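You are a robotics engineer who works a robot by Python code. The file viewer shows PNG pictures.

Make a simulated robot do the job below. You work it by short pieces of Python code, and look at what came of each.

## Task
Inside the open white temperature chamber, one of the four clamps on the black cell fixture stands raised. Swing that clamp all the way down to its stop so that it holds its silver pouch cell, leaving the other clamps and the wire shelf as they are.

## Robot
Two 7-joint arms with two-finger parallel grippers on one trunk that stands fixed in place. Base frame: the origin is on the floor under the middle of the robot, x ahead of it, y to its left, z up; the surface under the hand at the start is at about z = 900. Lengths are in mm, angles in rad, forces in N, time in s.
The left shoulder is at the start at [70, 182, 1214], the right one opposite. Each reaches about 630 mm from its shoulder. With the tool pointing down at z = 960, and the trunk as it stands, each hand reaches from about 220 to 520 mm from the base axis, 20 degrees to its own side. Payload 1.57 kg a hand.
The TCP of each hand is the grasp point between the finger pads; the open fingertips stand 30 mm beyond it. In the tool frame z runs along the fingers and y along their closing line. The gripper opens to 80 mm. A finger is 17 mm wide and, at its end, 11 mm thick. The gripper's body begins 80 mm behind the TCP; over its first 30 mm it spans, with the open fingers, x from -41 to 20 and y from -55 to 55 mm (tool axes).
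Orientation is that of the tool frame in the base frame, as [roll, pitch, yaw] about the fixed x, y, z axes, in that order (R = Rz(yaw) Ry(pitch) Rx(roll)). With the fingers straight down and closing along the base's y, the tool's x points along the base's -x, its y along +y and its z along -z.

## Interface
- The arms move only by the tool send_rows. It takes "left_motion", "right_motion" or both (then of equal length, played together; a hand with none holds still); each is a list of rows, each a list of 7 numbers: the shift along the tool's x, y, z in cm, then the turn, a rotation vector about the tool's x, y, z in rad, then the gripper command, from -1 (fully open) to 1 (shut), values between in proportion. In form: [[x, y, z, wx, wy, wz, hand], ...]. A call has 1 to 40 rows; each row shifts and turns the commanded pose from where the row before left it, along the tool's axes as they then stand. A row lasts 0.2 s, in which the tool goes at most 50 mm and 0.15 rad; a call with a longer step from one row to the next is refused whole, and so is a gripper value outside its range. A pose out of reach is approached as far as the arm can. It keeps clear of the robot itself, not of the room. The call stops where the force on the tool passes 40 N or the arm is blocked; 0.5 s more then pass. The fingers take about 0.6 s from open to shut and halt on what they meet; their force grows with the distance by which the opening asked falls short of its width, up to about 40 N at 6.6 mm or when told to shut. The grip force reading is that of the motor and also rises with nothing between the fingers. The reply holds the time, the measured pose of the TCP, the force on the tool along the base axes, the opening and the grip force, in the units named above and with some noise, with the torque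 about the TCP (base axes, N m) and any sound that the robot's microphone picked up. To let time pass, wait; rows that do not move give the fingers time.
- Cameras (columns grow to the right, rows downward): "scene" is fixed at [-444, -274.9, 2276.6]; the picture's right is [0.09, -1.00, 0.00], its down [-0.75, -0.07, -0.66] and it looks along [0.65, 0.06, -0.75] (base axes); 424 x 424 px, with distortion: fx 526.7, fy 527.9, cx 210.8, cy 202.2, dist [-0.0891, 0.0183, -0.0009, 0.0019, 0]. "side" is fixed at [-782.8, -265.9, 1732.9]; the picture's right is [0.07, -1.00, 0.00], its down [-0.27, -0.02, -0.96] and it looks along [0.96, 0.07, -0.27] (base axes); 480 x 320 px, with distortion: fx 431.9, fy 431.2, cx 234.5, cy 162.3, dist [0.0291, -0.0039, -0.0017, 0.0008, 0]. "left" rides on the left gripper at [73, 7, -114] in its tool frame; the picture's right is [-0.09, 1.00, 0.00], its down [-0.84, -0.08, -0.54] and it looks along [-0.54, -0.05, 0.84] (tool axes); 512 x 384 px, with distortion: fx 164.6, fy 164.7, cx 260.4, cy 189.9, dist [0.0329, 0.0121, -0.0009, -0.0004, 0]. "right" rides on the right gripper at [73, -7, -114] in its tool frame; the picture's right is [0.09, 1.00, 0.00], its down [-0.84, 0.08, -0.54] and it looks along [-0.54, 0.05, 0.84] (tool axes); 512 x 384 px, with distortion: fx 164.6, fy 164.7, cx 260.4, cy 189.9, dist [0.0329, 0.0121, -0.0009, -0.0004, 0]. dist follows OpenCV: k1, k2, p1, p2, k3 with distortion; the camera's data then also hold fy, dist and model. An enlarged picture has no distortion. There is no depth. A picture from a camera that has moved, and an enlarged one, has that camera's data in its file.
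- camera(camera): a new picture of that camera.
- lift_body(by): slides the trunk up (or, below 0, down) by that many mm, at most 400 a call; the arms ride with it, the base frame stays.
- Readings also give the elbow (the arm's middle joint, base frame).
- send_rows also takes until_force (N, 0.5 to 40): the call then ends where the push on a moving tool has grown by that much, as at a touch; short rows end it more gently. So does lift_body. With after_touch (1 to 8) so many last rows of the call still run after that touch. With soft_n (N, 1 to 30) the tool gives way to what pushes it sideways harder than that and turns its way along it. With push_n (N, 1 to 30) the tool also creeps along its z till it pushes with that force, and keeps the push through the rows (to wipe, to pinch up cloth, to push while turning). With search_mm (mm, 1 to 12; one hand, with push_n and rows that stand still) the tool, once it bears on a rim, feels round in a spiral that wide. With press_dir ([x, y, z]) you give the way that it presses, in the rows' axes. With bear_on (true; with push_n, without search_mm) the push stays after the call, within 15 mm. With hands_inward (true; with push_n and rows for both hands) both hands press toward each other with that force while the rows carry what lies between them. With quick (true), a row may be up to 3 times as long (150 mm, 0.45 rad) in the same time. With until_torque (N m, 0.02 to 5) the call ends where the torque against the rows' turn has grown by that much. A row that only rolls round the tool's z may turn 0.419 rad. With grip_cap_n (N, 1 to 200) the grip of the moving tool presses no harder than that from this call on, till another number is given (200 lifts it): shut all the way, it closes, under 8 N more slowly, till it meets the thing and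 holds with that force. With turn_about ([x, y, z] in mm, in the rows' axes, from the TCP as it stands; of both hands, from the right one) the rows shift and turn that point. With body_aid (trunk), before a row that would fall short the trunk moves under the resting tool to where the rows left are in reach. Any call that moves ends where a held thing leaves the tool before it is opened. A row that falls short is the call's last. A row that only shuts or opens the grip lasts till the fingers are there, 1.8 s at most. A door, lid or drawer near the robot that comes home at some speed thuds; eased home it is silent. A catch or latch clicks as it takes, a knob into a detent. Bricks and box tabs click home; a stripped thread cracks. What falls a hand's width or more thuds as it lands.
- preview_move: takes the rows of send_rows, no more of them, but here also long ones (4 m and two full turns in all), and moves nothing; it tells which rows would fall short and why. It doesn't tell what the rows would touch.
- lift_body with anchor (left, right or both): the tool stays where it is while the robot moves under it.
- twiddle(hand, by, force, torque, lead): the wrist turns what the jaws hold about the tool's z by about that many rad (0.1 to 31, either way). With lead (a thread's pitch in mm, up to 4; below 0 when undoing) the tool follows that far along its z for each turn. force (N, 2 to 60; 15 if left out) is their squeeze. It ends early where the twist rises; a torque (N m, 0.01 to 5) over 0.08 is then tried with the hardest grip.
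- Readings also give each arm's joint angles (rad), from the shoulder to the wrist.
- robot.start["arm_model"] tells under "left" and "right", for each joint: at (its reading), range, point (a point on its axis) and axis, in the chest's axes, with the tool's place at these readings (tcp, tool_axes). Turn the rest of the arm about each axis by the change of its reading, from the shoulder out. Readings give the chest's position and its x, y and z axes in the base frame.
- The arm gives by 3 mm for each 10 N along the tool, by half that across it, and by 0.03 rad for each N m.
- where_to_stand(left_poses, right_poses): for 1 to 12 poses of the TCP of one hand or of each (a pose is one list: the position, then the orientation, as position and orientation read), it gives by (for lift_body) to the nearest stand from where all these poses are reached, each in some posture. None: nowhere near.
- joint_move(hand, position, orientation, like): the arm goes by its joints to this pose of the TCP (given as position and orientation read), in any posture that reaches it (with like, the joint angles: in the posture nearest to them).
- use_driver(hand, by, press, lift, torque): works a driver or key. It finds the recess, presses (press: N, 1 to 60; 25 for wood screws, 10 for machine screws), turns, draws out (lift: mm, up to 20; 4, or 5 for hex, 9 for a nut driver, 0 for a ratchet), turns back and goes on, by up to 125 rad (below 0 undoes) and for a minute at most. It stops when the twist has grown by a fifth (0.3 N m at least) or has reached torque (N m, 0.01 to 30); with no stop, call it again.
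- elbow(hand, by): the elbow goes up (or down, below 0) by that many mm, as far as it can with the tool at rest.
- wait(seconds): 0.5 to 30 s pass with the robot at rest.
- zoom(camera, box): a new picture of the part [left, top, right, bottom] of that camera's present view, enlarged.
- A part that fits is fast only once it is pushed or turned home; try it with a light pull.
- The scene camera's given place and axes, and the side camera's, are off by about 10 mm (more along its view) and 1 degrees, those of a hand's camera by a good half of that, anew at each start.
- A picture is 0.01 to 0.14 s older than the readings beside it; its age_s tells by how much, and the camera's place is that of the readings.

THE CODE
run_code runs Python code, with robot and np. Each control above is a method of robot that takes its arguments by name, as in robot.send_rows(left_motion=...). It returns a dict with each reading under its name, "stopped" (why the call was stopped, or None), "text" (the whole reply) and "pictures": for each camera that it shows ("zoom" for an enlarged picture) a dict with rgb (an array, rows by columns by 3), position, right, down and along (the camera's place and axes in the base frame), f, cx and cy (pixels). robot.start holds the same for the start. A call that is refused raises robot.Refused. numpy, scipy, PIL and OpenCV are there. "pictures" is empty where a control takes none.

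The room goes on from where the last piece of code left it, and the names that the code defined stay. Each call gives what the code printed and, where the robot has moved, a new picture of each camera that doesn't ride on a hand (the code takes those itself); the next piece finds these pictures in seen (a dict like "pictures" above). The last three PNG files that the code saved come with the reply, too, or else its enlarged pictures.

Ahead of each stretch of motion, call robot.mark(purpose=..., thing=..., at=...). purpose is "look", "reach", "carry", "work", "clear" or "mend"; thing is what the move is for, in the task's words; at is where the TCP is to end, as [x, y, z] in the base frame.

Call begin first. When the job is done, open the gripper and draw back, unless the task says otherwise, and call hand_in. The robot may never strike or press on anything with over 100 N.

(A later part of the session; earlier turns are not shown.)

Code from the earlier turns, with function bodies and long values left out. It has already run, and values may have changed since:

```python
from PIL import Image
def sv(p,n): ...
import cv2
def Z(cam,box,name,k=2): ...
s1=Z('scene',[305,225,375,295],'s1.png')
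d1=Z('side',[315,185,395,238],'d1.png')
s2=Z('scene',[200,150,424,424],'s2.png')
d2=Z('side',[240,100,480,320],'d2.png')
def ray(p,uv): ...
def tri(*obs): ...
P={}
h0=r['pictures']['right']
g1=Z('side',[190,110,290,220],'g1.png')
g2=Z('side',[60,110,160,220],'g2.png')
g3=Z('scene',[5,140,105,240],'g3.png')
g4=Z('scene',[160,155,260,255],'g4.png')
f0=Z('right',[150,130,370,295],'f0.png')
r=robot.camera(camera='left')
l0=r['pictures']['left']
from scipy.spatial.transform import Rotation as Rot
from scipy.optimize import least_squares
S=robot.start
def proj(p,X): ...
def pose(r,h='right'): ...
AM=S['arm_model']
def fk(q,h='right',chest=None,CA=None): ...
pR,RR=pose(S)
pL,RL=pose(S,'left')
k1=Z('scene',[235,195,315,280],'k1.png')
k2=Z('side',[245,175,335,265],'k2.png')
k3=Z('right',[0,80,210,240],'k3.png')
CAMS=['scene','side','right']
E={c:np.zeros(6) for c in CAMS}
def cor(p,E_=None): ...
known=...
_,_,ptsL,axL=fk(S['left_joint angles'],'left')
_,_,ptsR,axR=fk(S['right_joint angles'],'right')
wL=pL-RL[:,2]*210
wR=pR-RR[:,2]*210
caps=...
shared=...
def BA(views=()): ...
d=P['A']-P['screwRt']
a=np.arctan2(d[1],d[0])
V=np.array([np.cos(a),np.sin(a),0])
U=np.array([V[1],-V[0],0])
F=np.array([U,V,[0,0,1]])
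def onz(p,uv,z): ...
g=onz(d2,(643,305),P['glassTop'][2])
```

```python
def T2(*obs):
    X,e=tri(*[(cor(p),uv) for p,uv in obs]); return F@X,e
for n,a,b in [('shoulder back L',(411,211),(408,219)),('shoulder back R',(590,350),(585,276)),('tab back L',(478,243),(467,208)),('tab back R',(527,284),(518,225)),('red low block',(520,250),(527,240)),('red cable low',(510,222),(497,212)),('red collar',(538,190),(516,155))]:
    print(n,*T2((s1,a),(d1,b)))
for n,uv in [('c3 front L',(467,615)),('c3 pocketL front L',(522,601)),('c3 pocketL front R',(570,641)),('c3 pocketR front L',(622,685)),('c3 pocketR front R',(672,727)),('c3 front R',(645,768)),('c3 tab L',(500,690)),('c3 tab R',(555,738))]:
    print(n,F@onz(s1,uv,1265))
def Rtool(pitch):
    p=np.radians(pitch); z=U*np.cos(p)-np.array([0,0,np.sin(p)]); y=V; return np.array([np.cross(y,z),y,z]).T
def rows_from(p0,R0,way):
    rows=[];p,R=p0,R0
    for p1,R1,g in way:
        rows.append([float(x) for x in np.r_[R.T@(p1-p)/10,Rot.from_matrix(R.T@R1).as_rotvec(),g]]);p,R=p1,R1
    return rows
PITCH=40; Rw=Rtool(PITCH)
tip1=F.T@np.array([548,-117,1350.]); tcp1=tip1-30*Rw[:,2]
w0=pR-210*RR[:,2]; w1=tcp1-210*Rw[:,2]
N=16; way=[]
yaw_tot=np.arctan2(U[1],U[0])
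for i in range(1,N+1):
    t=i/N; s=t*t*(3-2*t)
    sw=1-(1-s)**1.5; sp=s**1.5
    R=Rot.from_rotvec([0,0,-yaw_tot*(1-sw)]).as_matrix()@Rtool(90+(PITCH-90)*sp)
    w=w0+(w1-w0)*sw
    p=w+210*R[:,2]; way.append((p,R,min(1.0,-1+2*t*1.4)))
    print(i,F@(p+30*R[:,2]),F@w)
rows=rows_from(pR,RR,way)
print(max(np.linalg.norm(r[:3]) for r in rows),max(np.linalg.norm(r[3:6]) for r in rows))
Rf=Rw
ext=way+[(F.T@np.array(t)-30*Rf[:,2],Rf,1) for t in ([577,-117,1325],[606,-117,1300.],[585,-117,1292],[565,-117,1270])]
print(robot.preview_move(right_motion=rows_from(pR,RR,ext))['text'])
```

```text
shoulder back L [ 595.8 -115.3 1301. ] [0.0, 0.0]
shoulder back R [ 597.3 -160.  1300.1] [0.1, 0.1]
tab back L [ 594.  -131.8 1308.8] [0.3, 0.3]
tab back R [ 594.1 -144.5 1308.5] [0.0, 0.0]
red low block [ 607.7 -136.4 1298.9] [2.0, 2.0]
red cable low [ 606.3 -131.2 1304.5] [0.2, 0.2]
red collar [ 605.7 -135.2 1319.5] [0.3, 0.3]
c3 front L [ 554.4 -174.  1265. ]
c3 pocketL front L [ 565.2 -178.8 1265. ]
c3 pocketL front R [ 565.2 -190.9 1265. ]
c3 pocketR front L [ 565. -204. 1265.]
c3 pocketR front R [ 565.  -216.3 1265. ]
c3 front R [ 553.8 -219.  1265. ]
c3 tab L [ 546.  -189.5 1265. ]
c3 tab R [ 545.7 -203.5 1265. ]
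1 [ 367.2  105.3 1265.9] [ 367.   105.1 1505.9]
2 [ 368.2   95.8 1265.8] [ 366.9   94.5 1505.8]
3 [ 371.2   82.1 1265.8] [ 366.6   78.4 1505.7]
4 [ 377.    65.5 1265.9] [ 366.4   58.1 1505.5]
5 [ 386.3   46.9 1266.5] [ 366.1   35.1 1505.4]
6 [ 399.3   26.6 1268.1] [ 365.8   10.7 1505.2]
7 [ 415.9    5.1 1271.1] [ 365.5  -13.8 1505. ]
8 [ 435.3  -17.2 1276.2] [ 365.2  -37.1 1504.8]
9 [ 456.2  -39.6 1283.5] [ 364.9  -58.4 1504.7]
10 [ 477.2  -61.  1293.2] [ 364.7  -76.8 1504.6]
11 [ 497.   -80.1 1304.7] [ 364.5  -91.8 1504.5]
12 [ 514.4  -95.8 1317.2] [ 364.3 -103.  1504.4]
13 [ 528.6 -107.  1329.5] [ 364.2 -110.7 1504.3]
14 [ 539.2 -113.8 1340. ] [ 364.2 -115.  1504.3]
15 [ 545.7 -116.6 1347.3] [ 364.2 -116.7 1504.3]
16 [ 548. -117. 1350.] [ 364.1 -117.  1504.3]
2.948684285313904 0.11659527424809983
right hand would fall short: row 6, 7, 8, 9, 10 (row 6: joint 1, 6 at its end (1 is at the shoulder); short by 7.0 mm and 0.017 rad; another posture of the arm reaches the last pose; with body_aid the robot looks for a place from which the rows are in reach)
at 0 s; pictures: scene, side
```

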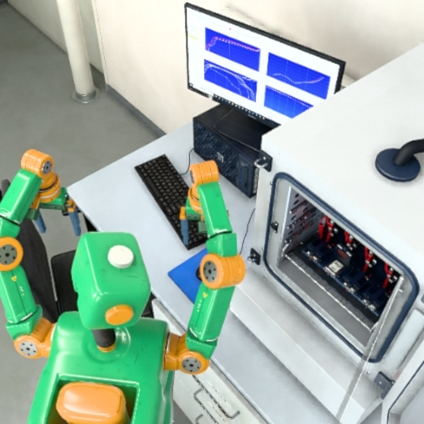

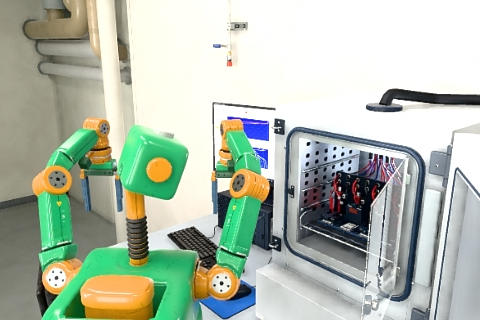

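```python
lo,hi=np.array(AM['right']['range']).T
def ik(p,R,q0):
    def f(q):
        t,T,_,_=fk(q); return np.r_[(t-p),200*Rot.from_matrix(T@R.T).as_rotvec(),2*(q-q0)]
    s=least_squares(f,np.clip(q0,lo+1e-3,hi-1e-3),bounds=(lo,hi)); return s.x,np.linalg.norm(s.fun[:6])
way=[];q=np.array(S['right_joint angles'])
for i in range(1,N+1):
    t=i/N; s=t*t*(3-2*t)
    sw=1-(1-s)**1.2; sp=s
    R=Rot.from_rotvec([0,0,-yaw_tot*(1-sw)]).as_matrix()@Rtool(90+(PITCH-90)*sp)
    w=w0+(w1-w0)*sw
    p=w+210*R[:,2]; way.append((p,R,min(1.0,-1+2*t*1.6)))
    q,e=ik(p,R,q)
    print(i,F@(p+30*R[:,2]),F@w,[round(float(x),2) for x in q],round(e,1),F@fk(q)[2][3])
rows=rows_from(pR,RR,way)
ext=way+[(F.T@np.array(t)-30*Rf[:,2],Rf,1) for t in ([577,-117,1325],[606,-117,1300.],[585,-117,1292],[565,-117,1270])]
for p,R,g in ext[N:]:
    q,e=ik(p,R,q); print([round(float(x),2) for x in q],round(e,1),F@fk(q)[2][3])
print(robot.preview_move(right_motion=rows_from(pR,RR,ext))['text'])
```

```text
1 [ 368.7  107.5 1265.9] [ 367.   105.9 1505.9] [2.74, 0.32, -2.42, 0.96, -0.55, 2.0, -2.76] 0.0 [ 286.5  -49.7 1403.7]
2 [ 373.5  103.4 1266. ] [ 366.9   97.3 1505.8] [2.78, 0.35, -2.43, 1.01, -0.57, 1.96, -2.73] 0.0 [ 286.4  -59.2 1405. ]
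3 [ 381.5   96.6 1266.5] [ 366.7   84.2 1505.7] [2.83, 0.39, -2.45, 1.08, -0.59, 1.92, -2.69] 0.0 [ 285.9  -73.  1406.3]
4 [ 392.7   86.7 1267.8] [ 366.5   67.3 1505.6] [2.89, 0.45, -2.48, 1.16, -0.63, 1.87, -2.65] 0.0 [ 284.7  -89.8 1406.8]
5 [ 406.8   73.7 1270.4] [ 366.3   47.6 1505.5] [2.96, 0.5, -2.52, 1.23, -0.68, 1.82, -2.6] 0.0 [ 282.8 -108.2 1406.1]
6 [ 423.5   57.3 1274.4] [ 366.    26.1 1505.3] [2.97, 0.63, -2.39, 1.3, -0.85, 1.85, -2.49] 0.0 [ 295.4 -128.3 1394.5]
7 [ 441.9   37.7 1280.1] [ 365.7    3.7 1505.1] [2.97, 0.75, -2.27, 1.36, -1.02, 1.9, -2.4] 0.0 [ 306.3 -145.3 1381.2]
8 [ 461.    15.3 1287.5] [ 365.4  -18.7 1505. ] [2.97, 0.85, -2.17, 1.4, -1.18, 1.96, -2.35] 0.0 [ 314.5 -159.4 1368.1]
9 [ 479.7   -8.9 1296.3] [ 365.1  -40.2 1504.8] [2.97, 0.93, -2.09, 1.42, -1.34, 2.01, -2.34] 1.1 [ 320.2 -170.3 1356.4]
10 [ 497.1  -33.8 1306.1] [ 364.9  -60.2 1504.7] [2.97, 0.98, -2.06, 1.42, -1.47, 2.01, -2.37] 10.0 [ 323.7 -176.5 1348.7]
11 [ 512.4  -57.7 1316.5] [ 364.6  -77.9 1504.6] [2.97, 1.02, -2.02, 1.4, -1.61, 2.01, -2.42] 16.1 [ 326.1 -181.5 1342.1]
12 [ 525.1  -79.  1326.6] [ 364.5  -92.6 1504.4] [2.97, 1.06, -1.98, 1.38, -1.73, 2.01, -2.47] 19.1 [ 327.8 -185.9 1336.4]
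13 [ 535.   -96.4 1335.8] [ 364.3 -104.1 1504.4] [2.97, 1.09, -1.94, 1.37, -1.83, 2.01, -2.52] 19.6 [ 329.1 -189.6 1331.5]
14 [ 542.1 -108.6 1343.3] [ 364.2 -111.8 1504.3] [2.97, 1.11, -1.9, 1.37, -1.91, 2.01, -2.56] 18.3 [ 329.9 -192.5 1327.7]
15 [ 546.5 -115.3 1348.2] [ 364.2 -116.  1504.3] [2.97, 1.12, -1.88, 1.37, -1.95, 2.01, -2.58] 16.6 [ 330.3 -194.2 1325.4]
16 [ 548. -117. 1350.] [ 364.1 -117.  1504.3] [2.97, 1.13, -1.87, 1.38, -1.96, 2.01, -2.58] 15.7 [ 330.4 -194.7 1324.6]
[2.94, 1.23, -1.9, 1.46, -2.0, 1.97, -2.57] 0.0 [ 337.3 -202.8 1304.2]
[2.88, 1.3, -1.94, 1.46, -2.03, 1.85, -2.58] 0.0 [ 343.5 -204.8 1289.2]
[2.92, 1.36, -1.92, 1.61, -2.03, 1.94, -2.52] 0.0 [ 342.4 -212.5 1277.3]
[2.97, 1.47, -1.94, 1.81, -2.02, 2.01, -2.44] 2.3 [ 341.8 -221.5 1255. ]
right hand would fall short: row 9, 10, 11, 12 (row 9: joint 1, 6 at its end (1 is at the shoulder); short by 7.0 mm and 0.017 rad; another posture of the arm reaches the last pose; with body_aid the robot looks for a place from which the rows are in reach)
at 0 s; pictures: scene, side
```

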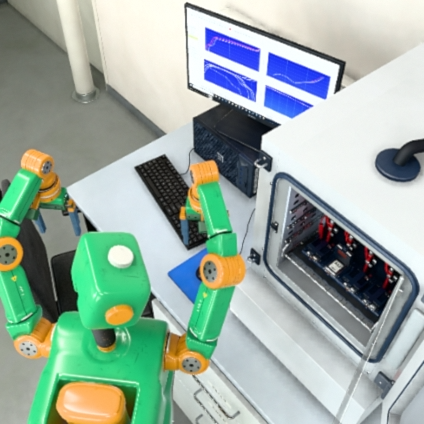

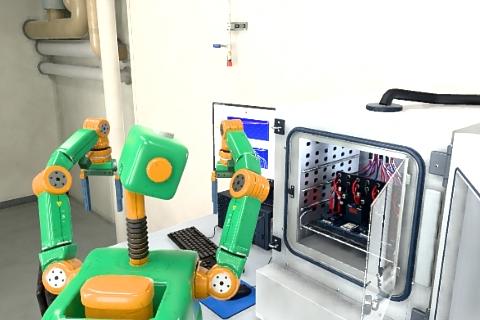

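```python
poses=[[float(x) for x in np.r_[p,Rot.from_matrix(R).as_euler('xyz')]] for p,R,g in ext[N-1:]]
print(robot.where_to_stand(right_poses=poses)['text'])
up=np.array([0,0,80.])
def approach(p0,R0):
    w0=p0-210*R0[:,2]; way=[]
    for i in range(1,N+1):
        t=i/N; s=t*t*(3-2*t)
        sw=1-(1-s)**1.4; sp=s**1.15
        R=Rot.from_rotvec([0,0,-yaw_tot*(1-sw)]).as_matrix()@Rtool(90+(PITCH-90)*sp)
        w=w0+(w1-w0)*sw
        way.append((w+210*R[:,2],R,min(1.0,-1+2*t*1.8)))
    return way
way=approach(pR+up,RR);q=np.array(S['right_joint angles'])
ext=way+[(F.T@np.array(t)-30*Rf[:,2],Rf,1) for t in ([577,-117,1325],[606,-117,1300.],[585,-117,1292],[565,-117,1270],[540,-117,1300],[470,-117,1310])]
for p,R,g in ext:
    q,e=ik(p-up,R,q); print(F@(p+30*R[:,2]),round(g,2),[round(float(x),2) for x in q],round(e,1),F@(fk(q)[2][3]+up))
```

```text
by: 0.0
[ 367.9  106.2 1344.6] -0.78 [2.75, 0.33, -2.42, 0.97, -0.55, 1.99, -2.75] 0.0 [ 286.8  -51.2 1483.8]
[ 371.    99.2 1341.1] -0.55 [2.79, 0.37, -2.44, 1.06, -0.56, 1.95, -2.71] 0.0 [ 287.4  -64.5 1485. ]
[ 377.1   88.8 1335.9] -0.32 [2.85, 0.43, -2.47, 1.18, -0.58, 1.89, -2.65] 0.0 [ 287.6  -83.3 1485.4]
[ 386.6   75.4 1329.9] -0.1 [2.93, 0.51, -2.51, 1.31, -0.62, 1.82, -2.58] 0.0 [ 287.3 -105.3 1484. ]
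[ 399.4   59.2 1323.9] 0.12 [2.97, 0.64, -2.44, 1.43, -0.76, 1.81, -2.46] 0.0 [ 297.7 -130.1 1472.4]
[ 415.3   40.2 1318.6] 0.35 [2.97, 0.81, -2.32, 1.54, -0.93, 1.85, -2.32] 0.0 [ 312.9 -152.9 1452.6]
[ 433.6   18.8 1315. ] 0.57 [2.97, 0.95, -2.22, 1.64, -1.08, 1.91, -2.22] 0.0 [ 324.2 -171.9 1431.2]
[ 453.2   -4.4 1313.5] 0.8 [2.97, 1.08, -2.14, 1.72, -1.24, 1.98, -2.16] 0.0 [ 332.1 -187.3 1409.8]
[ 472.8  -28.5 1314.4] 1.0 [2.97, 1.18, -2.1, 1.77, -1.38, 2.01, -2.16] 6.3 [ 336.7 -197.3 1392.3]
[ 491.3  -51.9 1317.7] 1.0 [2.97, 1.25, -2.09, 1.79, -1.53, 2.01, -2.18] 16.4 [ 339.5 -204.  1378.6]
[ 507.9  -73.2 1322.9] 1.0 [2.97, 1.32, -2.06, 1.8, -1.67, 2.01, -2.23] 23.0 [ 341.3 -209.8 1365.2]
[ 521.9  -91.  1329.6] 1.0 [2.97, 1.39, -2.02, 1.81, -1.8, 2.01, -2.3] 25.4 [ 342.2 -215.1 1352.2]
[ 533.1 -104.2 1336.7] 1.0 [2.97, 1.44, -1.98, 1.83, -1.9, 2.01, -2.35] 24.4 [ 342.2 -219.1 1341.4]
[ 541.2 -112.5 1343.2] 1.0 [2.97, 1.47, -1.95, 1.84, -1.96, 2.01, -2.39] 21.4 [ 342.  -221.5 1334.6]
[ 546.3 -116.3 1348.1] 1.0 [2.97, 1.49, -1.93, 1.86, -2.0, 2.01, -2.41] 18.4 [ 341.7 -222.5 1331.7]
[ 548. -117. 1350.] 1.0 [2.97, 1.49, -1.92, 1.86, -2.01, 2.01, -2.42] 17.0 [ 341.6 -222.8 1331.2]
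[ 577. -117. 1325.] 1 [2.93, 1.56, -1.96, 1.87, -2.07, 1.96, -2.44] 0.0 [ 342.3 -225.1 1315.4]
[ 606. -117. 1300.] 1 [2.87, 1.61, -2.02, 1.82, -2.13, 1.81, -2.47] 0.0 [ 342.5 -226.2 1303. ]
[ 585. -117. 1292.] 1 [2.89, 1.68, -1.99, 1.96, -2.14, 1.9, -2.43] 0.0 [ 339.6 -229.5 1289.2]
[ 565. -117. 1270.] 1 [2.88, 1.8, -1.97, 2.13, -2.15, 1.96, -2.39] 0.0 [ 333.4 -233.1 1265. ]
[ 540. -117. 1300.] 1 [2.16, 1.7, -1.18, 2.14, -1.97, 2.01, -2.3] 0.3 [ 326.2 -242.8 1297.6]
[ 470. -117. 1310.] 1 [1.35, 1.9, -0.25, 2.35, -1.57, 2.01, -2.05] 0.2 [ 284.7 -269.1 1329.8]
at 0 s; pictures: scene, side
```

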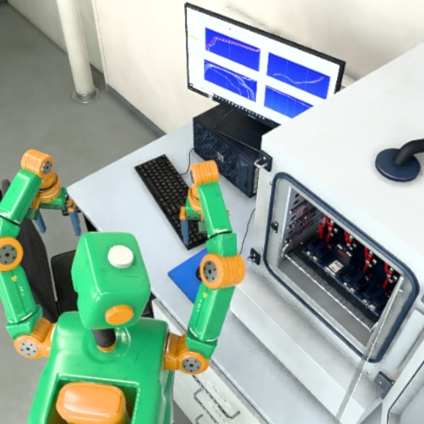

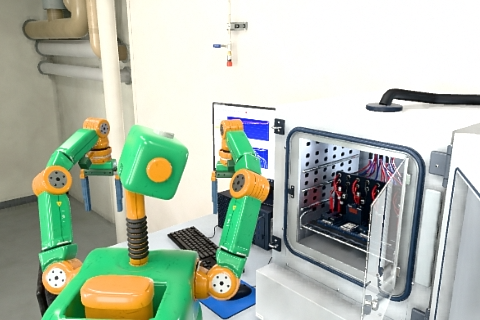

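```python
def Rt2(pitch,yaw): return Rot.from_rotvec([0,0,np.radians(yaw)]).as_matrix()@Rtool(pitch)
def ikm(p,R,q0):
    def f(q):
        t,T,_,_=fk(q); m=np.maximum(0,0.35-np.minimum(q-lo,hi-q))
        return np.r_[(t-p),200*Rot.from_matrix(T@R.T).as_rotvec(),3*m,0.1*(q-q0)]
    s=least_squares(f,q0); q=s.x; return q,np.linalg.norm(s.fun[:6]),np.min(np.minimum(q-lo,hi-q))
qs=np.array([2.88,1.3,-1.94,1.46,-2.03,1.85,-2.58])
for dz in (-120,-60,0,80):
  for pt in (25,30,35,40):
    for yw in (-12,0,12):
        out=[]
        for t in ([548,-117,1335],[606,-117,1303],[565,-117,1270],[480,-117,1300]):
            R=Rt2(pt,yw); q,e,m=ikm(F.T@np.array(t,float)-30*R[:,2]-[0,0,dz],R,qs); out.append((round(float(m),2),round(float(e))))
        print(dz,pt,yw,out)
```

```text
-120 25 -12 [(-0.05, 0), (0.14, 0), (-0.07, 0), (-0.33, 0)]
-120 25 0 [(-0.01, 0), (0.19, 0), (-0.02, 0), (-0.32, 0)]
-120 25 12 [(0.01, 0), (-0.02, 0), (0.04, 0), (-0.28, 0)]
-120 30 -12 [(-0.01, 0), (0.16, 0), (-0.07, 0), (-0.32, 0)]
-120 30 0 [(0.02, 0), (0.14, 0), (-0.04, 0), (-0.32, 0)]
-120 30 12 [(-0.07, 0), (-0.11, 0), (0.01, 0), (-0.28, 0)]
-120 35 -12 [(0.06, 0), (0.2, 0), (-0.05, 0), (-0.29, 0)]
-120 35 0 [(0.01, 0), (0.01, 0), (-0.04, 0), (-0.31, 0)]
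-120 35 12 [(-0.29, 2), (-0.32, 2), (-0.0, 0), (-0.28, 0)]
-120 40 -12 [(0.06, 11), (0.08, 11), (-0.02, 0), (-0.24, 0)]
-120 40 0 [(-0.12, 11), (-0.12, 11), (-0.01, 0), (-0.27, 0)]
-120 40 12 [(-0.3, 15), (-0.32, 16), (-0.01, 0), (-0.25, 0)]
-60 25 -12 [(-0.13, 0), (0.1, 0), (-0.08, 0), (-0.4, 0)]
-60 25 0 [(-0.09, 0), (0.17, 0), (0.01, 0), (-0.36, 0)]
-60 25 12 [(-0.03, 0), (0.14, 0), (0.1, 0), (-0.29, 0)]
-60 30 -12 [(-0.13, 0), (0.09, 0), (-0.1, 0), (-0.4, 0)]
-60 30 0 [(-0.11, 0), (0.13, 0), (-0.03, 0), (-0.37, 0)]
-60 30 12 [(-0.06, 0), (0.09, 0), (0.03, 0), (-0.33, 0)]
-60 35 -12 [(-0.11, 0), (0.09, 0), (-0.1, 0), (-0.39, 0)]
-60 35 0 [(-0.1, 0), (0.12, 0), (-0.06, 0), (-0.38, 0)]
-60 35 12 [(-0.07, 0), (0.04, 0), (-0.02, 0), (-0.35, 0)]
-60 40 -12 [(-0.08, 0), (0.12, 0), (-0.1, 0), (-0.37, 0)]
-60 40 0 [(-0.08, 0), (0.13, 0), (-0.08, 0), (-0.38, 0)]
-60 40 12 [(-0.05, 0), (-0.04, 0), (-0.05, 0), (-0.37, 0)]
0 25 -12 [(-0.15, 0), (0.12, 0), (-0.04, 0), (-0.42, 0)]
0 25 0 [(-0.07, 0), (0.22, 0), (0.33, 0), (-0.32, 0)]
0 25 12 [(0.02, 0), (0.33, 0), (0.34, 0), (0.27, 0)]
0 30 -12 [(-0.17, 0), (0.09, 0), (-0.06, 0), (-0.43, 0)]
0 30 0 [(-0.11, 0), (0.17, 0), (0.35, 0), (-0.36, 0)]
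0 30 12 [(-0.04, 0), (0.21, 0), (0.34, 0), (-0.26, 0)]
0 35 -12 [(-0.17, 0), (0.08, 0), (-0.08, 0), (-0.43, 0)]
0 35 0 [(-0.13, 0), (0.13, 0), (-0.0, 0), (-0.38, 0)]
0 35 12 [(-0.09, 0), (0.18, 0), (0.35, 0), (-0.32, 0)]
0 40 -12 [(-0.16, 0), (0.08, 0), (-0.09, 0), (-0.42, 0)]
0 40 0 [(-0.15, 0), (0.1, 0), (-0.04, 0), (-0.4, 0)]
0 40 12 [(-0.12, 0), (0.13, 0), (0.02, 0), (-0.35, 0)]
80 25 -12 [(0.2, 0), (0.33, 0), (0.09, 0), (-0.18, 0)]
80 25 0 [(0.2, 0), (0.35, 0), (0.08, 0), (-0.17, 0)]
80 25 12 [(0.29, 0), (0.34, 0), (0.18, 0), (-0.06, 0)]
80 30 -12 [(-0.12, 0), (0.34, 0), (0.18, 0), (-0.07, 0)]
80 30 0 [(0.31, 0), (0.34, 0), (0.17, 0), (-0.06, 0)]
80 30 12 [(0.34, 0), (0.34, 0), (0.26, 0), (0.03, 0)]
80 35 -12 [(-0.14, 0), (0.15, 0), (0.28, 0), (0.04, 0)]
80 35 0 [(0.35, 0), (0.33, 0), (0.27, 0), (0.04, 0)]
80 35 12 [(0.35, 0), (0.33, 0), (0.35, 0), (0.12, 0)]
80 40 -12 [(-0.15, 0), (0.13, 0), (0.35, 0), (-0.37, 0)]
80 40 0 [(-0.09, 0), (0.34, 0), (0.34, 0), (0.15, 0)]
80 40 12 [(0.35, 0), (0.32, 0), (0.35, 0), (0.22, 0)]
at 0 s; pictures: none, as the robot has not moved
```

```python
rng=np.random.default_rng(0)
def allik(p,R,n=25):
    sols=[]
    for k in range(n):
        q0=lo+(hi-lo)*rng.random(7); q,e=ik(p,R,q0)
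        if e>3: continue
        q,e,m=ikm(p,R,q)
        if e<1 and m>0 and not any(np.abs(q-s[0]).max()<0.35 for s in sols): sols.append((q,m))
    return sols
for dz,pt,t in [(0,35,[606,-117,1303]),(0,35,[565,-117,1270]),(0,35,[548,-117,1335]),(0,30,[480,-117,1290]),(80,40,[606,-117,1303]),(80,40,[565,-117,1270]),(80,40,[548,-117,1335])]:
    R=Rt2(pt,0); print(dz,pt,t)
    for q,m in allik(F.T@np.array(t,float)-30*R[:,2]-[0,0,dz],R,16):
        el=fk(q)[2][3]+[0,0,dz]; print('   ',[round(float(x),2) for x in q],round(m,2),el,F@el)
```

```text
0 35 [606, -117, 1303]
    [2.62, -0.14, 1.6, 1.6, -1.91, -0.96, -0.91] 0.26 [ 179.8 -174.4 1404.7] [ 250.4    3.6 1404.7]
    [2.22, -0.05, 1.12, 1.6, -1.48, -1.4, -0.97] 0.35 [ 239.1 -191.3 1354.6] [ 304.4   33.6 1354.6]
    [0.29, 1.89, 0.51, 1.6, -1.9, 1.66, -2.46] 0.35 [  66.5 -387.2 1295.3] [ 320.6 -227.1 1295.3]
    [0.47, 2.19, 0.02, 1.6, -1.6, 1.33, -2.4] 0.38 [  32.7 -361.  1337.7] [ 278.2 -232.4 1337.7]
    [0.47, 2.21, -0.01, 1.6, 1.56, -1.3, 0.74] 0.35 [  30.8 -357.9 1341.4] [ 274.7 -231.6 1341.4]
    [2.62, -0.14, 1.6, 1.6, 1.23, 0.96, 2.23] 0.26 [ 179.9 -174.3 1404.6] [ 250.5    3.7 1404.6]
    [2.01, 0.08, 0.86, 1.6, 1.9, 1.66, 2.23] 0.35 [ 259.6 -217.7 1320.1] [ 337.5   29.3 1320.1]
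0 35 [565, -117, 1270]
    [0.87, 1.93, -0.08, 1.95, 1.32, -1.66, 0.86] 0.35 [  27.4 -388.3 1279.7] [ 293.7 -255.5 1279.7]
    [1.98, -0.07, 0.91, 1.95, 1.82, 1.67, 2.01] 0.34 [ 265.9 -186.1 1314.1] [ 319.6   56.2 1314.1]
0 35 [548, -117, 1335]
    [0.58, 2.22, 0.19, 1.69, 1.59, -1.58, 0.77] 0.35 [  14.8 -354.9 1339.7] [ 261.2 -240.7 1339.7]
    [0.58, 2.22, 0.19, 1.69, -1.55, 1.58, -2.38] 0.35 [  14.8 -354.9 1339.7] [ 261.2 -240.7 1339.7]
    [2.21, -0.09, 0.84, 1.69, 1.63, 1.68, 2.14] 0.31 [ 237.3 -180.5 1357. ] [ 295.5   39.9 1357. ]
    [2.21, -0.09, 0.84, 1.69, -1.51, -1.68, -1.0] 0.31 [ 237.1 -180.3 1357.2] [ 295.2   39.9 1357.2]
0 30 [480, -117, 1290]
    [1.09, 2.22, -0.06, 2.26, 1.62, -1.66, 1.04] 0.25 [ -35.4 -357.9 1295.3] [ 227.8 -278.3 1295.3]
    [2.09, -0.23, 0.67, 2.26, -1.57, -1.79, -1.38] 0.17 [ 248.9 -146.8 1336.9] [ 279.9   72.  1336.9]
    [1.09, 2.22, -0.06, 2.26, -1.52, 1.66, -2.11] 0.25 [ -35.4 -357.9 1295.3] [ 227.8 -278.3 1295.3]
    [2.09, -0.23, 0.67, 2.26, 1.57, 1.79, 1.76] 0.17 [ 249.  -146.9 1336.8] [ 280.    71.9 1336.8]
80 40 [606, -117, 1303]
    [-0.8, 1.55, 1.64, 1.81, 1.03, -1.8, 0.68] 0.21 [  80.9 -401.9 1307.5] [ 341.2 -227.2 1307.5]
    [0.94, 1.72, -0.23, 1.81, 1.15, -1.66, 0.75] 0.35 [  60.9 -399.8 1328.2] [ 325.5 -239.9 1328.2]
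    [0.57, 2.22, -0.34, 1.81, 1.53, -1.12, 0.88] 0.35 [  19.4 -361.8 1411.7] [ 269.4 -242.3 1411.7]
    [1.81, 0.07, 0.98, 1.81, 1.99, 1.66, 2.13] 0.35 [ 278.  -215.9 1357.2] [ 349.3   43.6 1357.2]
    [1.81, 0.07, 0.98, 1.81, -1.15, -1.66, -1.02] 0.35 [ 278. -216. 1357.] [ 349.4   43.5 1357. ]
    [0.94, 1.72, -0.23, 1.81, -1.99, 1.66, -2.39] 0.35 [  60.7 -399.8 1328.3] [ 325.4 -240.  1328.3]
    [0.57, 2.22, -0.34, 1.81, -1.61, 1.12, -2.26] 0.35 [  19.4 -361.8 1411.6] [ 269.3 -242.3 1411.6]
80 40 [565, -117, 1270]
    [0.88, 2.22, -0.55, 2.13, -1.73, 1.19, -2.1] 0.35 [ -12.  -364.4 1387.2] [ 249.  -266.4 1387.2]
    [1.78, -0.06, 1.05, 2.13, 1.95, 1.66, 1.91] 0.34 [ 282.2 -188.7 1351. ] [ 333.    65.9 1351. ]
    [1.53, 1.86, -0.85, 2.13, 1.19, -1.66, 0.91] 0.35 [  24.7 -397.2 1311.4] [ 298.1 -263.6 1311.4]
    [-0.84, 1.37, 1.66, 2.13, -2.07, 1.85, -2.32] 0.16 [  52.  -401.4 1281.2] [ 320.4 -247.3 1281.2]
    [-0.84, 1.37, 1.66, 2.13, 1.07, -1.85, 0.82] 0.16 [  52.  -401.4 1281.2] [ 320.4 -247.3 1281.2]
    [2.65, -0.21, 1.78, 2.13, -1.61, -0.74, -1.39] 0.19 [ 177.4 -158.8 1484.8] [ 237.7   12.9 1484.8]
80 40 [548, -117, 1335]
    [0.79, 2.22, -0.21, 1.96, -1.55, 1.42, -2.24] 0.35 [  -5.8 -360.2 1399.8] [ 250.4 -259.  1399.8]
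    [2.01, -0.09, 0.92, 1.96, -1.43, -1.68, -1.16] 0.31 [ 262.8 -180.6 1399.9] [ 313.6   57.9 1399.9]
    [2.01, -0.09, 0.92, 1.96, 1.71, 1.68, 1.99] 0.31 [ 262.8 -180.6 1399.9] [ 313.6   57.9 1399.9]
    [0.79, 2.22, -0.21, 1.96, 1.59, -1.42, 0.9] 0.35 [  -5.8 -360.2 1399.8] [ 250.4 -259.  1399.8]
at 0 s; pictures: none, as the robot has not moved
```

```python
q0=np.array(S['right_joint angles'])
for dz,pt,t in [(0,35,[470,-130,1340]),(80,40,[470,-130,1340])]:
    R=Rt2(pt,0)
    q1,e,m=ikm(F.T@np.array(t,float)-30*R[:,2]-[0,0,dz],R,np.array([1.09, 2.22, -0.06, 2.26, -1.52, 1.66, -2.11])); print(dz,pt,t,[round(float(x),2) for x in q1],e,m)
    for s in np.linspace(0,1,11):
        p,T,pts,_=fk(q0+(q1-q0)*s); o=np.array([0,0,dz])
        print('  ',round(s,1),'tip',F@(p+30*T[:,2]+o),'wrist',F@(pts[5]+o),'elbow',F@(pts[3]+o),'z',F@T[:,2])
```

```text
0 35 [470, -130, 1340] [0.84, 2.32, 0.19, 1.88, -1.37, 1.75, -2.31] 0.005655679834691366 0.24909018871424626
   0.0 tip [ 365.8  106.3 1267.6] wrist [ 365.5  105.4 1507.6] elbow [ 285.8  -49.8 1404.1] z [ 0.  0. -1.]
   0.1 tip [ 362.1  115.4 1231.9] wrist [ 407.6  101.9 1467.2] elbow [ 328.9  -60.1 1373.8] z [-0.2  0.1 -1. ]
   0.2 tip [ 362.5  117.  1208.5] wrist [ 442.6   81.3 1431.9] elbow [ 361.2  -78.4 1337.1] z [-0.3  0.1 -0.9]
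   0.3 tip [ 372.2  110.4 1193.9] wrist [ 471.1   43.9 1402.2] elbow [ 380.1 -105.1 1299.1] z [-0.4  0.3 -0.9]
   0.4 tip [ 392.2   93.5 1184.6] wrist [ 489.5   -8.1 1379.1] elbow [ 384.4 -138.8 1265.1] z [-0.4  0.4 -0.8]
   0.5 tip [ 419.5   63.6 1179.3] wrist [ 492.2  -68.7 1365.9] elbow [ 374.4 -176.5 1240.8] z [-0.3  0.6 -0.8]
   0.6 tip [ 448.1   20.1 1180.2] wrist [ 475.2 -128.2 1366.9] elbow [ 352.2 -213.9 1230.3] z [-0.1  0.6 -0.8]
   0.7 tip [ 471.3  -33.  1193. ] wrist [ 438.8 -173.6 1384.8] elbow [ 321.3 -245.8 1236.1] z [ 0.1  0.6 -0.8]
   0.8 tip [ 483.7  -86.1 1223.7] wrist [ 388.  -192.4 1416.4] elbow [ 286.1 -266.7 1257.5] z [ 0.4  0.4 -0.8]
   0.9 tip [ 483.1 -123.9 1274.7] wrist [ 330.5 -177.4 1452.1] elbow [ 251.3 -272.5 1291.4] z [ 0.6  0.2 -0.7]
   1.0 tip [ 470. -130. 1340.] wrist [ 273.4 -130.  1477.7] elbow [ 220.7 -260.9 1331.9] z [ 0.8  0.  -0.6]
80 40 [470, -130, 1340] [1.11, 2.25, -0.15, 2.19, -1.4, 1.69, -2.19] 0.002446835348216414 0.31432174971534543
   0.0 tip [ 365.8  106.3 1347.6] wrist [ 365.5  105.4 1587.6] elbow [ 285.8  -49.8 1484.1] z [ 0.  0. -1.]
   0.1 tip [ 363.3  110.2 1310.5] wrist [ 402.2  102.8 1547.2] elbow [ 325.7  -62.  1457. ] z [-0.2  0.  -1. ]
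   0.2 tip [ 362.2  109.6 1283.8] wrist [ 429.7   86.4 1513. ] elbow [ 356.3  -80.5 1424.1] z [-0.3  0.1 -1. ]
   0.3 tip [ 366.7  103.9 1265.6] wrist [ 450.3   56.4 1485.5] elbow [ 375.5 -105.6 1389. ] z [-0.3  0.2 -0.9]
   0.4 tip [ 379.1   91.9 1253.2] wrist [ 463.    14.6 1464.5] elbow [ 382.  -136.5 1356. ] z [-0.3  0.3 -0.9]
   0.5 tip [ 398.9   71.  1245.2] wrist [ 464.4  -34.7 1450.5] elbow [ 375.6 -171.2 1329.5] z [-0.3  0.4 -0.9]
   0.6 tip [ 423.    39.5 1241.9] wrist [ 451.4  -84.8 1445.2] elbow [ 357.3 -206.7 1313.2] z [-0.1  0.5 -0.8]
   0.7 tip [ 446.6   -2.6 1245.9] wrist [ 423.1 -126.7 1450. ] elbow [ 329.3 -239.2 1309.6] z [ 0.1  0.5 -0.9]
   0.8 tip [ 464.5  -51.4 1261.6] wrist [ 382.1 -151.4 1463.6] elbow [ 295.  -264.7 1319.6] z [ 0.3  0.4 -0.8]
   0.9 tip [ 472.8  -97.9 1292.9] wrist [ 334.3 -152.8 1481.1] elbow [ 257.9 -279.3 1342.2] z [ 0.6  0.2 -0.8]
   1.0 tip [ 470. -130. 1340.] wrist [ 286.2 -130.  1494.3] elbow [ 221.6 -280.2 1374.2] z [ 0.8  0.  -0.6]
at 0 s; pictures: none, as the robot has not moved
```

```python
from scipy.interpolate import PchipInterpolator, CubicSpline
def TP(t,pt,yw=0):
    R=Rt2(pt,yw); return F.T@np.array(t,float)-30*R[:,2],R
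yw0=-np.degrees(yaw_tot)
tip0=F@(pR+30*RR[:,2])
def bez(ctrl,s):
    c=np.array(ctrl,float)
    while len(c)>1: c=c[:-1]*(1-s)+c[1:]*s
    return c[0]
def mk(pt1,yw,dz,N=16):
    ctrl=[np.r_[tip0+[0,0,dz],90,yw0],[420,30,1265+dz/2,55,yw0],[450,-117,1285,pt1,yw+15],[550,-117,1315,pt1,yw]]
    way=[]
    for i in range(1,N+1):
        t=i/N; s=t*t*(3-2*t); c=bez(ctrl,s); p,R=TP(c[:3],c[3],c[4]); way.append((p,R,min(1.,-1+4*t)))
    return way
for dz,pt1,pt2,pt3,yw in [(0,25,35,30,0),(0,25,35,30,12),(0,20,35,30,0),(80,25,40,35,0),(80,30,40,35,0),(80,35,35,35,0),(80,30,40,35,12)]:
    way=mk(pt1,yw,dz)
    ext=way+[(*TP(t,pt,yw),1) for t,pt in (([580,-117,1315],(pt1+pt2)/2),([606,-117,1312],pt2),([606,-117,1302.],pt2),([585,-117,1292],(pt2+pt3)/2),([565,-117,1270],pt3),([550,-117,1290],pt3-3),([470,-117,1280],20))]
    q=q0.copy(); out=[]
    for p,R,g in ext:
        q,e=ik(p-[0,0,dz],R,q); out.append((round(e),round(float(q[0]),2),round(float(q[5]),2)))
    print(dz,pt1,pt2,pt3,yw,out)
    print('   ',robot.preview_move(right_motion=rows_from(pR,RR,[(p-[0,0,dz],R,g) for p,R,g in ext]))['text'])
```

```text
0 25 35 30 0 [(0, 2.76, 1.98), (0, 2.84, 1.91), (0, 2.95, 1.83), (0, 2.97, 1.85), (0, 2.97, 1.91), (0, 2.97, 1.99), (12, 2.97, 2.01), (26, 2.97, 2.01), (35, 2.97, 2.01), (0, 1.18, 1.72), (0, 1.24, 1.69), (0, 1.21, 1.67), (0, 1.14, 1.64), (0, 1.04, 1.62), (0, 0.96, 1.61), (0, 0.93, 1.6), (0, 0.66, 1.51), (0, 0.42, 1.44), (0, 0.46, 1.44), (0, 0.7, 1.48), (0, 0.96, 1.44), (0, 0.99, 1.46), (5, 1.32, 1.55)]
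    right hand would fall short: row 7, 8, 9, 10, 11, 12, 13, 14, 15, 16, 17, 18, 19, 20, 21, 22, 23 (row 7: joint 1, 6 at its end (1 is at the shoulder); short by 24.0 mm and 0.105 rad; the last pose is in reach with the trunk moved by -50.0 mm; with body_aid the robot looks for a place from which the rows are in reach)
0 25 35 30 12 [(0, 2.76, 1.98), (0, 2.84, 1.91), (0, 2.95, 1.83), (0, 2.97, 1.85), (0, 2.97, 1.91), (0, 2.97, 1.98), (10, 2.97, 2.01), (22, 2.97, 2.01), (0, 1.17, 1.7), (0, 1.35, 1.65), (0, 1.44, 1.6), (0, 1.44, 1.55), (0, 1.4, 1.52), (0, 1.34, 1.51), (0, 1.28, 1.51), (0, 1.25, 1.51), (0, 0.9, 1.45), (0, 0.57, 1.38), (0, 0.63, 1.38), (0, 0.92, 1.37), (0, 1.17, 1.26), (0, 1.2, 1.27), (0, 1.58, 1.29)]
    right hand would fall short: row 7, 8, 9, 10, 11, 12, 13, 14, 15, 16, 17, 18 (row 7: joint 1, 6 at its end (1 is at the shoulder); short by 22.0 mm and 0.087 rad; another posture of the arm reaches the last pose; with body_aid the robot looks for a place from which the rows are in reach)
0 20 35 30 0 [(0, 2.76, 1.98), (0, 2.84, 1.91), (0, 2.95, 1.82), (0, 2.97, 1.85), (0, 2.97, 1.91), (0, 2.97, 1.98), (11, 2.97, 2.01), (24, 2.97, 2.01), (0, 1.14, 1.65), (0, 1.3, 1.62), (0, 1.36, 1.58), (0, 1.34, 1.55), (0, 1.27, 1.54), (0, 1.19, 1.54), (0, 1.11, 1.54), (0, 1.08, 1.54), (0, 0.74, 1.47), (0, 0.42, 1.41), (0, 0.47, 1.41), (0, 0.69, 1.45), (0, 0.94, 1.4), (0, 0.97, 1.43), (5, 1.31, 1.51)]
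    right hand would fall short: row 7, 8, 9, 10, 11, 12, 13, 14, 15, 16, 17, 18, 19, 20, 21, 22, 23 (row 7: joint 1, 6 at its end (1 is at the shoulder); short by 22.0 mm and 0.122 rad; the last pose is in reach with the trunk moved by -50.0 mm; with body_aid the robot looks for a place from which the rows are in reach)
80 25 40 35 0 [(0, 2.76, 1.97), (0, 2.84, 1.89), (0, 2.96, 1.78), (0, 2.97, 1.79), (0, 2.97, 1.85), (0, 2.97, 1.93), (1, 2.97, 2.01), (1, 1.59, 2.01), (0, 1.72, 1.8), (0, 1.79, 1.68), (0, 1.81, 1.61), (0, 1.78, 1.57), (0, 1.74, 1.57), (0, 1.7, 1.59), (0, 1.68, 1.61), (0, 1.67, 1.62), (0, 1.63, 1.71), (0, 1.67, 1.83), (0, 1.64, 1.77), (0, 1.64, 1.71), (0, 1.66, 1.6), (0, 1.69, 1.67), (51, 1.79, 1.66)]
    right hand would fall short: row 8, 9, 10, 11, 12, 13, 14, 15, 16, 17, 18, 23 (row 8: joint 1, 6 at its end (1 is at the shoulder); short by 31.0 mm and 0.14 rad; the last pose is in reach with the trunk moved by -100.0 mm; with body_aid the robot looks for a place from which the rows are in reach)
80 30 40 35 0 [(0, 2.76, 1.97), (0, 2.84, 1.89), (0, 2.96, 1.78), (0, 2.97, 1.8), (0, 2.97, 1.85), (0, 2.97, 1.93), (1, 2.97, 2.01), (18, 2.97, 2.01), (0, 2.03, 2.01), (0, 2.04, 1.93), (0, 2.03, 1.86), (0, 2.0, 1.82), (0, 1.96, 1.81), (0, 1.93, 1.81), (0, 1.91, 1.81), (0, 1.91, 1.81), (0, 1.88, 1.82), (0, 1.88, 1.82), (0, 1.86, 1.78), (0, 1.85, 1.75), (0, 1.86, 1.67), (0, 1.89, 1.74), (51, 1.92, 1.77)]
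    right hand would fall short: row 7, 8, 9, 10, 11, 12, 13, 14, 15, 16, 17, 18, 19, 23 (row 7: joint 1, 6 at its end (1 is at the shoulder); short by 4.0 mm and 0.017 rad; the last pose is in reach with the trunk moved by -100.0 mm; with body_aid the robot looks for a place from which the rows are in reach)
80 35 35 35 0 [(0, 2.76, 1.97), (0, 2.84, 1.89), (0, 2.95, 1.78), (0, 2.97, 1.8), (0, 2.97, 1.85), (0, 2.97, 1.93), (2, 2.97, 2.01), (20, 2.97, 2.01), (1, 1.72, 2.01), (0, 1.74, 1.9), (0, 1.74, 1.84), (0, 1.72, 1.81), (0, 1.68, 1.81), (0, 1.64, 1.82), (0, 1.62, 1.84), (0, 1.62, 1.85), (0, 1.58, 1.77), (0, 1.55, 1.69), (0, 1.53, 1.63), (0, 1.55, 1.62), (0, 1.57, 1.56), (0, 1.6, 1.63), (51, 1.73, 1.6)]
    right hand would fall short: row 7, 8, 9, 10, 11, 12, 13, 14, 15, 16, 17, 18, 23 (row 7: joint 1, 6 at its end (1 is at the shoulder); short by 5.0 mm and 0.017 rad; the last pose is in reach with the trunk moved by -100.0 mm; with body_aid the robot looks for a place from which the rows are in reach)
80 30 40 35 12 [(0, 2.76, 1.97), (0, 2.84, 1.89), (0, 2.96, 1.78), (0, 2.97, 1.79), (0, 2.97, 1.85), (0, 2.97, 1.92), (0, 2.97, 2.01), (1, 1.81, 2.01), (0, 1.89, 1.84), (0, 1.94, 1.73), (0, 1.96, 1.65), (0, 1.96, 1.6), (0, 1.94, 1.57), (0, 1.91, 1.56), (0, 1.89, 1.57), (0, 1.88, 1.57), (0, 1.83, 1.63), (0, 1.82, 1.7), (0, 1.8, 1.64), (0, 1.82, 1.57), (0, 1.86, 1.45), (0, 1.89, 1.51), (31, 2.12, 1.44)]
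    right hand would fall short: row 8, 9, 10, 11, 12, 13, 14, 15, 16, 17, 23 (row 8: joint 1, 6 at its end (1 is at the shoulder); short by 32.0 mm and 0.122 rad; the last pose is in reach with the trunk moved by -100.0 mm; with body_aid the robot looks for a place from which the rows are in reach)
at 0 s; pictures: scene, side
```

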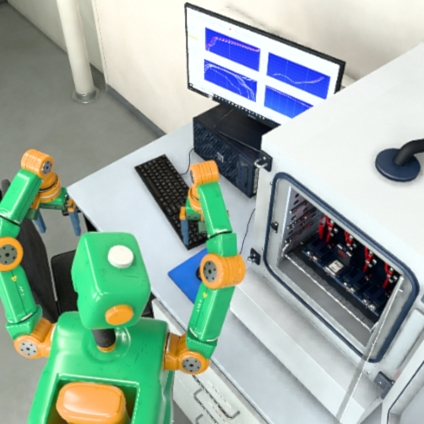

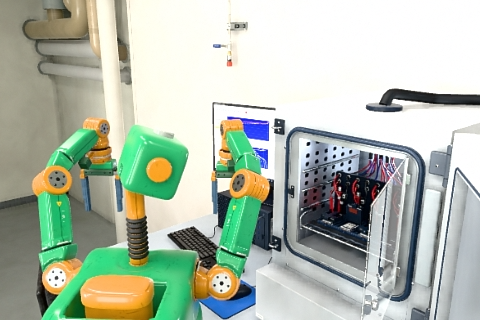

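```python
qs=np.array([2.85,0.9,-2.2,1.4,-1.3,1.85,-2.58])
for dz in (-50,0,40,80):
    print('dz',dz)
    for t,pt,yw in (([440,-40,1250],80,20),([490,-100,1255],72,5),([535,-117,1275],60,0),([565,-117,1305],48,0),([585,-117,1322],42,0),([606,-117,1303],40,0),([606,-117,1303],44,0),([585,-117,1292],47,0),([565,-117,1270],54,0)):
        p,R=TP(t,pt,yw); q,e,m=ikm(p-[0,0,dz],R,qs); print('  ',t,pt,'wrist',F@(p-210*R[:,2]),[round(float(x),2) for x in q],round(m,2),'elbow',F@(fk(q)[2][3]+[0,0,dz]))
print('top hook',T2((s2,(291,43)),(d2,(357,78))), 'gasket',T2((s2,(357,76)),(d2,(411,92))))
```

```text
dz -50
   [440, -40, 1250] 80 wrist [ 400.8  -54.3 1486.4] [2.97, 0.75, -2.29, 0.98, -1.1, 2.23, -2.66] -0.22 elbow [ 306.4 -144.7 1331.3]
   [490, -100, 1255] 72 wrist [ 416.1 -106.5 1483.3] [3.01, 0.85, -2.26, 0.89, -1.44, 2.21, -2.71] -0.2 elbow [ 311.4 -162.8 1319. ]
   [535, -117, 1275] 60 wrist [ 415.  -117.  1482.8] [2.97, 0.89, -2.11, 0.9, -1.71, 2.1, -2.74] -0.09 elbow [ 316.9 -166.  1312.3]
   [565, -117, 1305] 48 wrist [ 404.4 -117.  1483.4] [2.87, 0.95, -1.83, 0.97, -1.97, 2.03, -2.76] -0.03 elbow [ 326.4 -166.  1302.7]
   [585, -117, 1322] 42 wrist [ 406.6 -117.  1482.6] [2.83, 0.96, -1.75, 0.97, -2.07, 1.95, -2.8] 0.06 elbow [ 329.9 -163.2 1300.7]
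   [606, -117, 1303] 40 wrist [ 422.1 -117.  1457.3] [2.75, 1.07, -1.7, 1.09, -2.11, 1.89, -2.76] 0.12 elbow [ 341.7 -172.3 1279.5]
   [606, -117, 1303] 44 wrist [ 433.4 -117.  1469.7] [2.79, 0.96, -1.81, 0.88, -2.03, 1.86, -2.82] 0.14 elbow [ 334.9 -159.  1297.5]
   [585, -117, 1292] 47 wrist [ 421.3 -117.  1467.5] [2.82, 1.01, -1.8, 1.01, -2.0, 1.97, -2.76] 0.04 elbow [ 334.9 -168.4 1291.4]
   [565, -117, 1270] 54 wrist [ 423.9 -117.  1464.2] [2.86, 1.01, -1.89, 1.02, -1.9, 2.05, -2.72] -0.04 elbow [ 333.  -171.7 1291.3]
dz 0
   [440, -40, 1250] 80 wrist [ 400.8  -54.3 1486.4] [2.95, 1.01, -2.15, 1.39, -1.15, 2.18, -2.41] -0.18 elbow [ 329.3 -177.2 1341.8]
   [490, -100, 1255] 72 wrist [ 416.1 -106.5 1483.3] [2.91, 1.15, -1.98, 1.32, -1.56, 2.28, -2.46] -0.27 elbow [ 337.4 -192.2 1317.2]
   [535, -117, 1275] 60 wrist [ 415.  -117.  1482.8] [2.83, 1.19, -1.82, 1.32, -1.84, 2.2, -2.55] -0.19 elbow [ 342.  -192.5 1309.3]
   [565, -117, 1305] 48 wrist [ 404.4 -117.  1483.4] [2.77, 1.21, -1.7, 1.38, -2.0, 2.09, -2.6] -0.09 elbow [ 344.7 -192.2 1304.7]
   [585, -117, 1322] 42 wrist [ 406.6 -117.  1482.6] [2.73, 1.21, -1.65, 1.37, -2.08, 2.01, -2.64] 0.0 elbow [ 346.4 -190.7 1303.5]
   [606, -117, 1303] 40 wrist [ 422.1 -117.  1457.3] [2.68, 1.3, -1.67, 1.44, -2.1, 1.9, -2.62] 0.1 elbow [ 350.  -197.7 1285.8]
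   [606, -117, 1303] 44 wrist [ 433.4 -117.  1469.7] [2.7, 1.22, -1.72, 1.29, -2.06, 1.91, -2.66] 0.09 elbow [ 349.4 -189.1 1299.8]
   [585, -117, 1292] 47 wrist [ 421.3 -117.  1467.5] [2.73, 1.25, -1.71, 1.38, -2.02, 2.01, -2.61] -0.0 elbow [ 348.2 -194.4 1294.9]
   [565, -117, 1270] 54 wrist [ 423.9 -117.  1464.2] [2.75, 1.26, -1.76, 1.39, -1.94, 2.09, -2.57] -0.08 elbow [ 347.5 -196.3 1293.9]
dz 40
   [440, -40, 1250] 80 wrist [ 400.8  -54.3 1486.4] [2.83, 1.19, -2.01, 1.62, -1.21, 2.17, -2.28] -0.16 elbow [ 345.  -190.2 1346.6]
   [490, -100, 1255] 72 wrist [ 416.1 -106.5 1483.3] [2.78, 1.34, -1.84, 1.56, -1.59, 2.28, -2.36] -0.28 elbow [ 347.3 -204.9 1319.8]
   [535, -117, 1275] 60 wrist [ 415.  -117.  1482.8] [2.73, 1.37, -1.74, 1.56, -1.84, 2.19, -2.45] -0.19 elbow [ 347.9 -207.  1313.9]
   [565, -117, 1305] 48 wrist [ 404.4 -117.  1483.4] [2.7, 1.38, -1.67, 1.61, -1.99, 2.08, -2.5] -0.07 elbow [ 348.1 -208.  1311.1]
   [585, -117, 1322] 42 wrist [ 406.6 -117.  1482.6] [2.68, 1.38, -1.65, 1.6, -2.06, 1.99, -2.54] 0.02 elbow [ 348.7 -207.5 1310.6]
   [606, -117, 1303] 40 wrist [ 422.1 -117.  1457.3] [2.64, 1.45, -1.71, 1.65, -2.1, 1.87, -2.53] 0.14 elbow [ 348.4 -213.6 1294.9]
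   [606, -117, 1303] 44 wrist [ 433.4 -117.  1469.7] [2.66, 1.39, -1.74, 1.52, -2.06, 1.89, -2.57] 0.12 elbow [ 350.3 -206.5 1307.8]
   [585, -117, 1292] 47 wrist [ 421.3 -117.  1467.5] [2.67, 1.42, -1.71, 1.6, -2.02, 1.98, -2.52] 0.03 elbow [ 348.9 -210.3 1302.6]
   [565, -117, 1270] 54 wrist [ 423.9 -117.  1464.2] [2.68, 1.42, -1.74, 1.6, -1.94, 2.06, -2.49] -0.05 elbow [ 348.7 -211.2 1301.1]
dz 80
   [440, -40, 1250] 80 wrist [ 400.8  -54.3 1486.4] [2.74, 1.34, -1.96, 1.81, -1.26, 2.12, -2.22] -0.11 elbow [ 350.9 -201.7 1356.3]
   [490, -100, 1255] 72 wrist [ 416.1 -106.5 1483.3] [2.67, 1.49, -1.78, 1.75, -1.61, 2.23, -2.3] -0.23 elbow [ 347.2 -217.1 1327.9]
   [535, -117, 1275] 60 wrist [ 415.  -117.  1482.8] [2.64, 1.52, -1.72, 1.75, -1.85, 2.14, -2.38] -0.14 elbow [ 345.6 -220.1 1322.6]
   [565, -117, 1305] 48 wrist [ 404.4 -117.  1483.4] [2.63, 1.53, -1.68, 1.8, -1.99, 2.03, -2.43] -0.02 elbow [ 344.6 -221.7 1320.3]
   [585, -117, 1322] 42 wrist [ 406.6 -117.  1482.6] [2.63, 1.53, -1.68, 1.79, -2.07, 1.94, -2.47] 0.07 elbow [ 344.7 -221.6 1320.2]
   [606, -117, 1303] 40 wrist [ 422.1 -117.  1457.3] [0.95, 1.72, -0.24, 1.81, -1.99, 1.66, -2.39] 0.34 elbow [ 325.8 -239.8 1327.8]
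   [606, -117, 1303] 44 wrist [ 433.4 -117.  1469.7] [2.62, 1.53, -1.78, 1.7, -2.07, 1.83, -2.49] 0.17 elbow [ 346.  -220.4 1318.7]
   [585, -117, 1292] 47 wrist [ 421.3 -117.  1467.5] [2.62, 1.56, -1.75, 1.78, -2.03, 1.92, -2.46] 0.09 elbow [ 343.9 -223.6 1313.3]
   [565, -117, 1270] 54 wrist [ 423.9 -117.  1464.2] [2.62, 1.57, -1.76, 1.77, -1.95, 2.0, -2.42] 0.01 elbow [ 343.7 -224.1 1311.8]
top hook (array([ 474.6,   62.3, 1503.6]), [0.2, 0.2]) gasket (array([ 494.5,   13.7, 1494.9]), [1.0, 1.0])
at 0 s; pictures: none, as the robot has not moved
```

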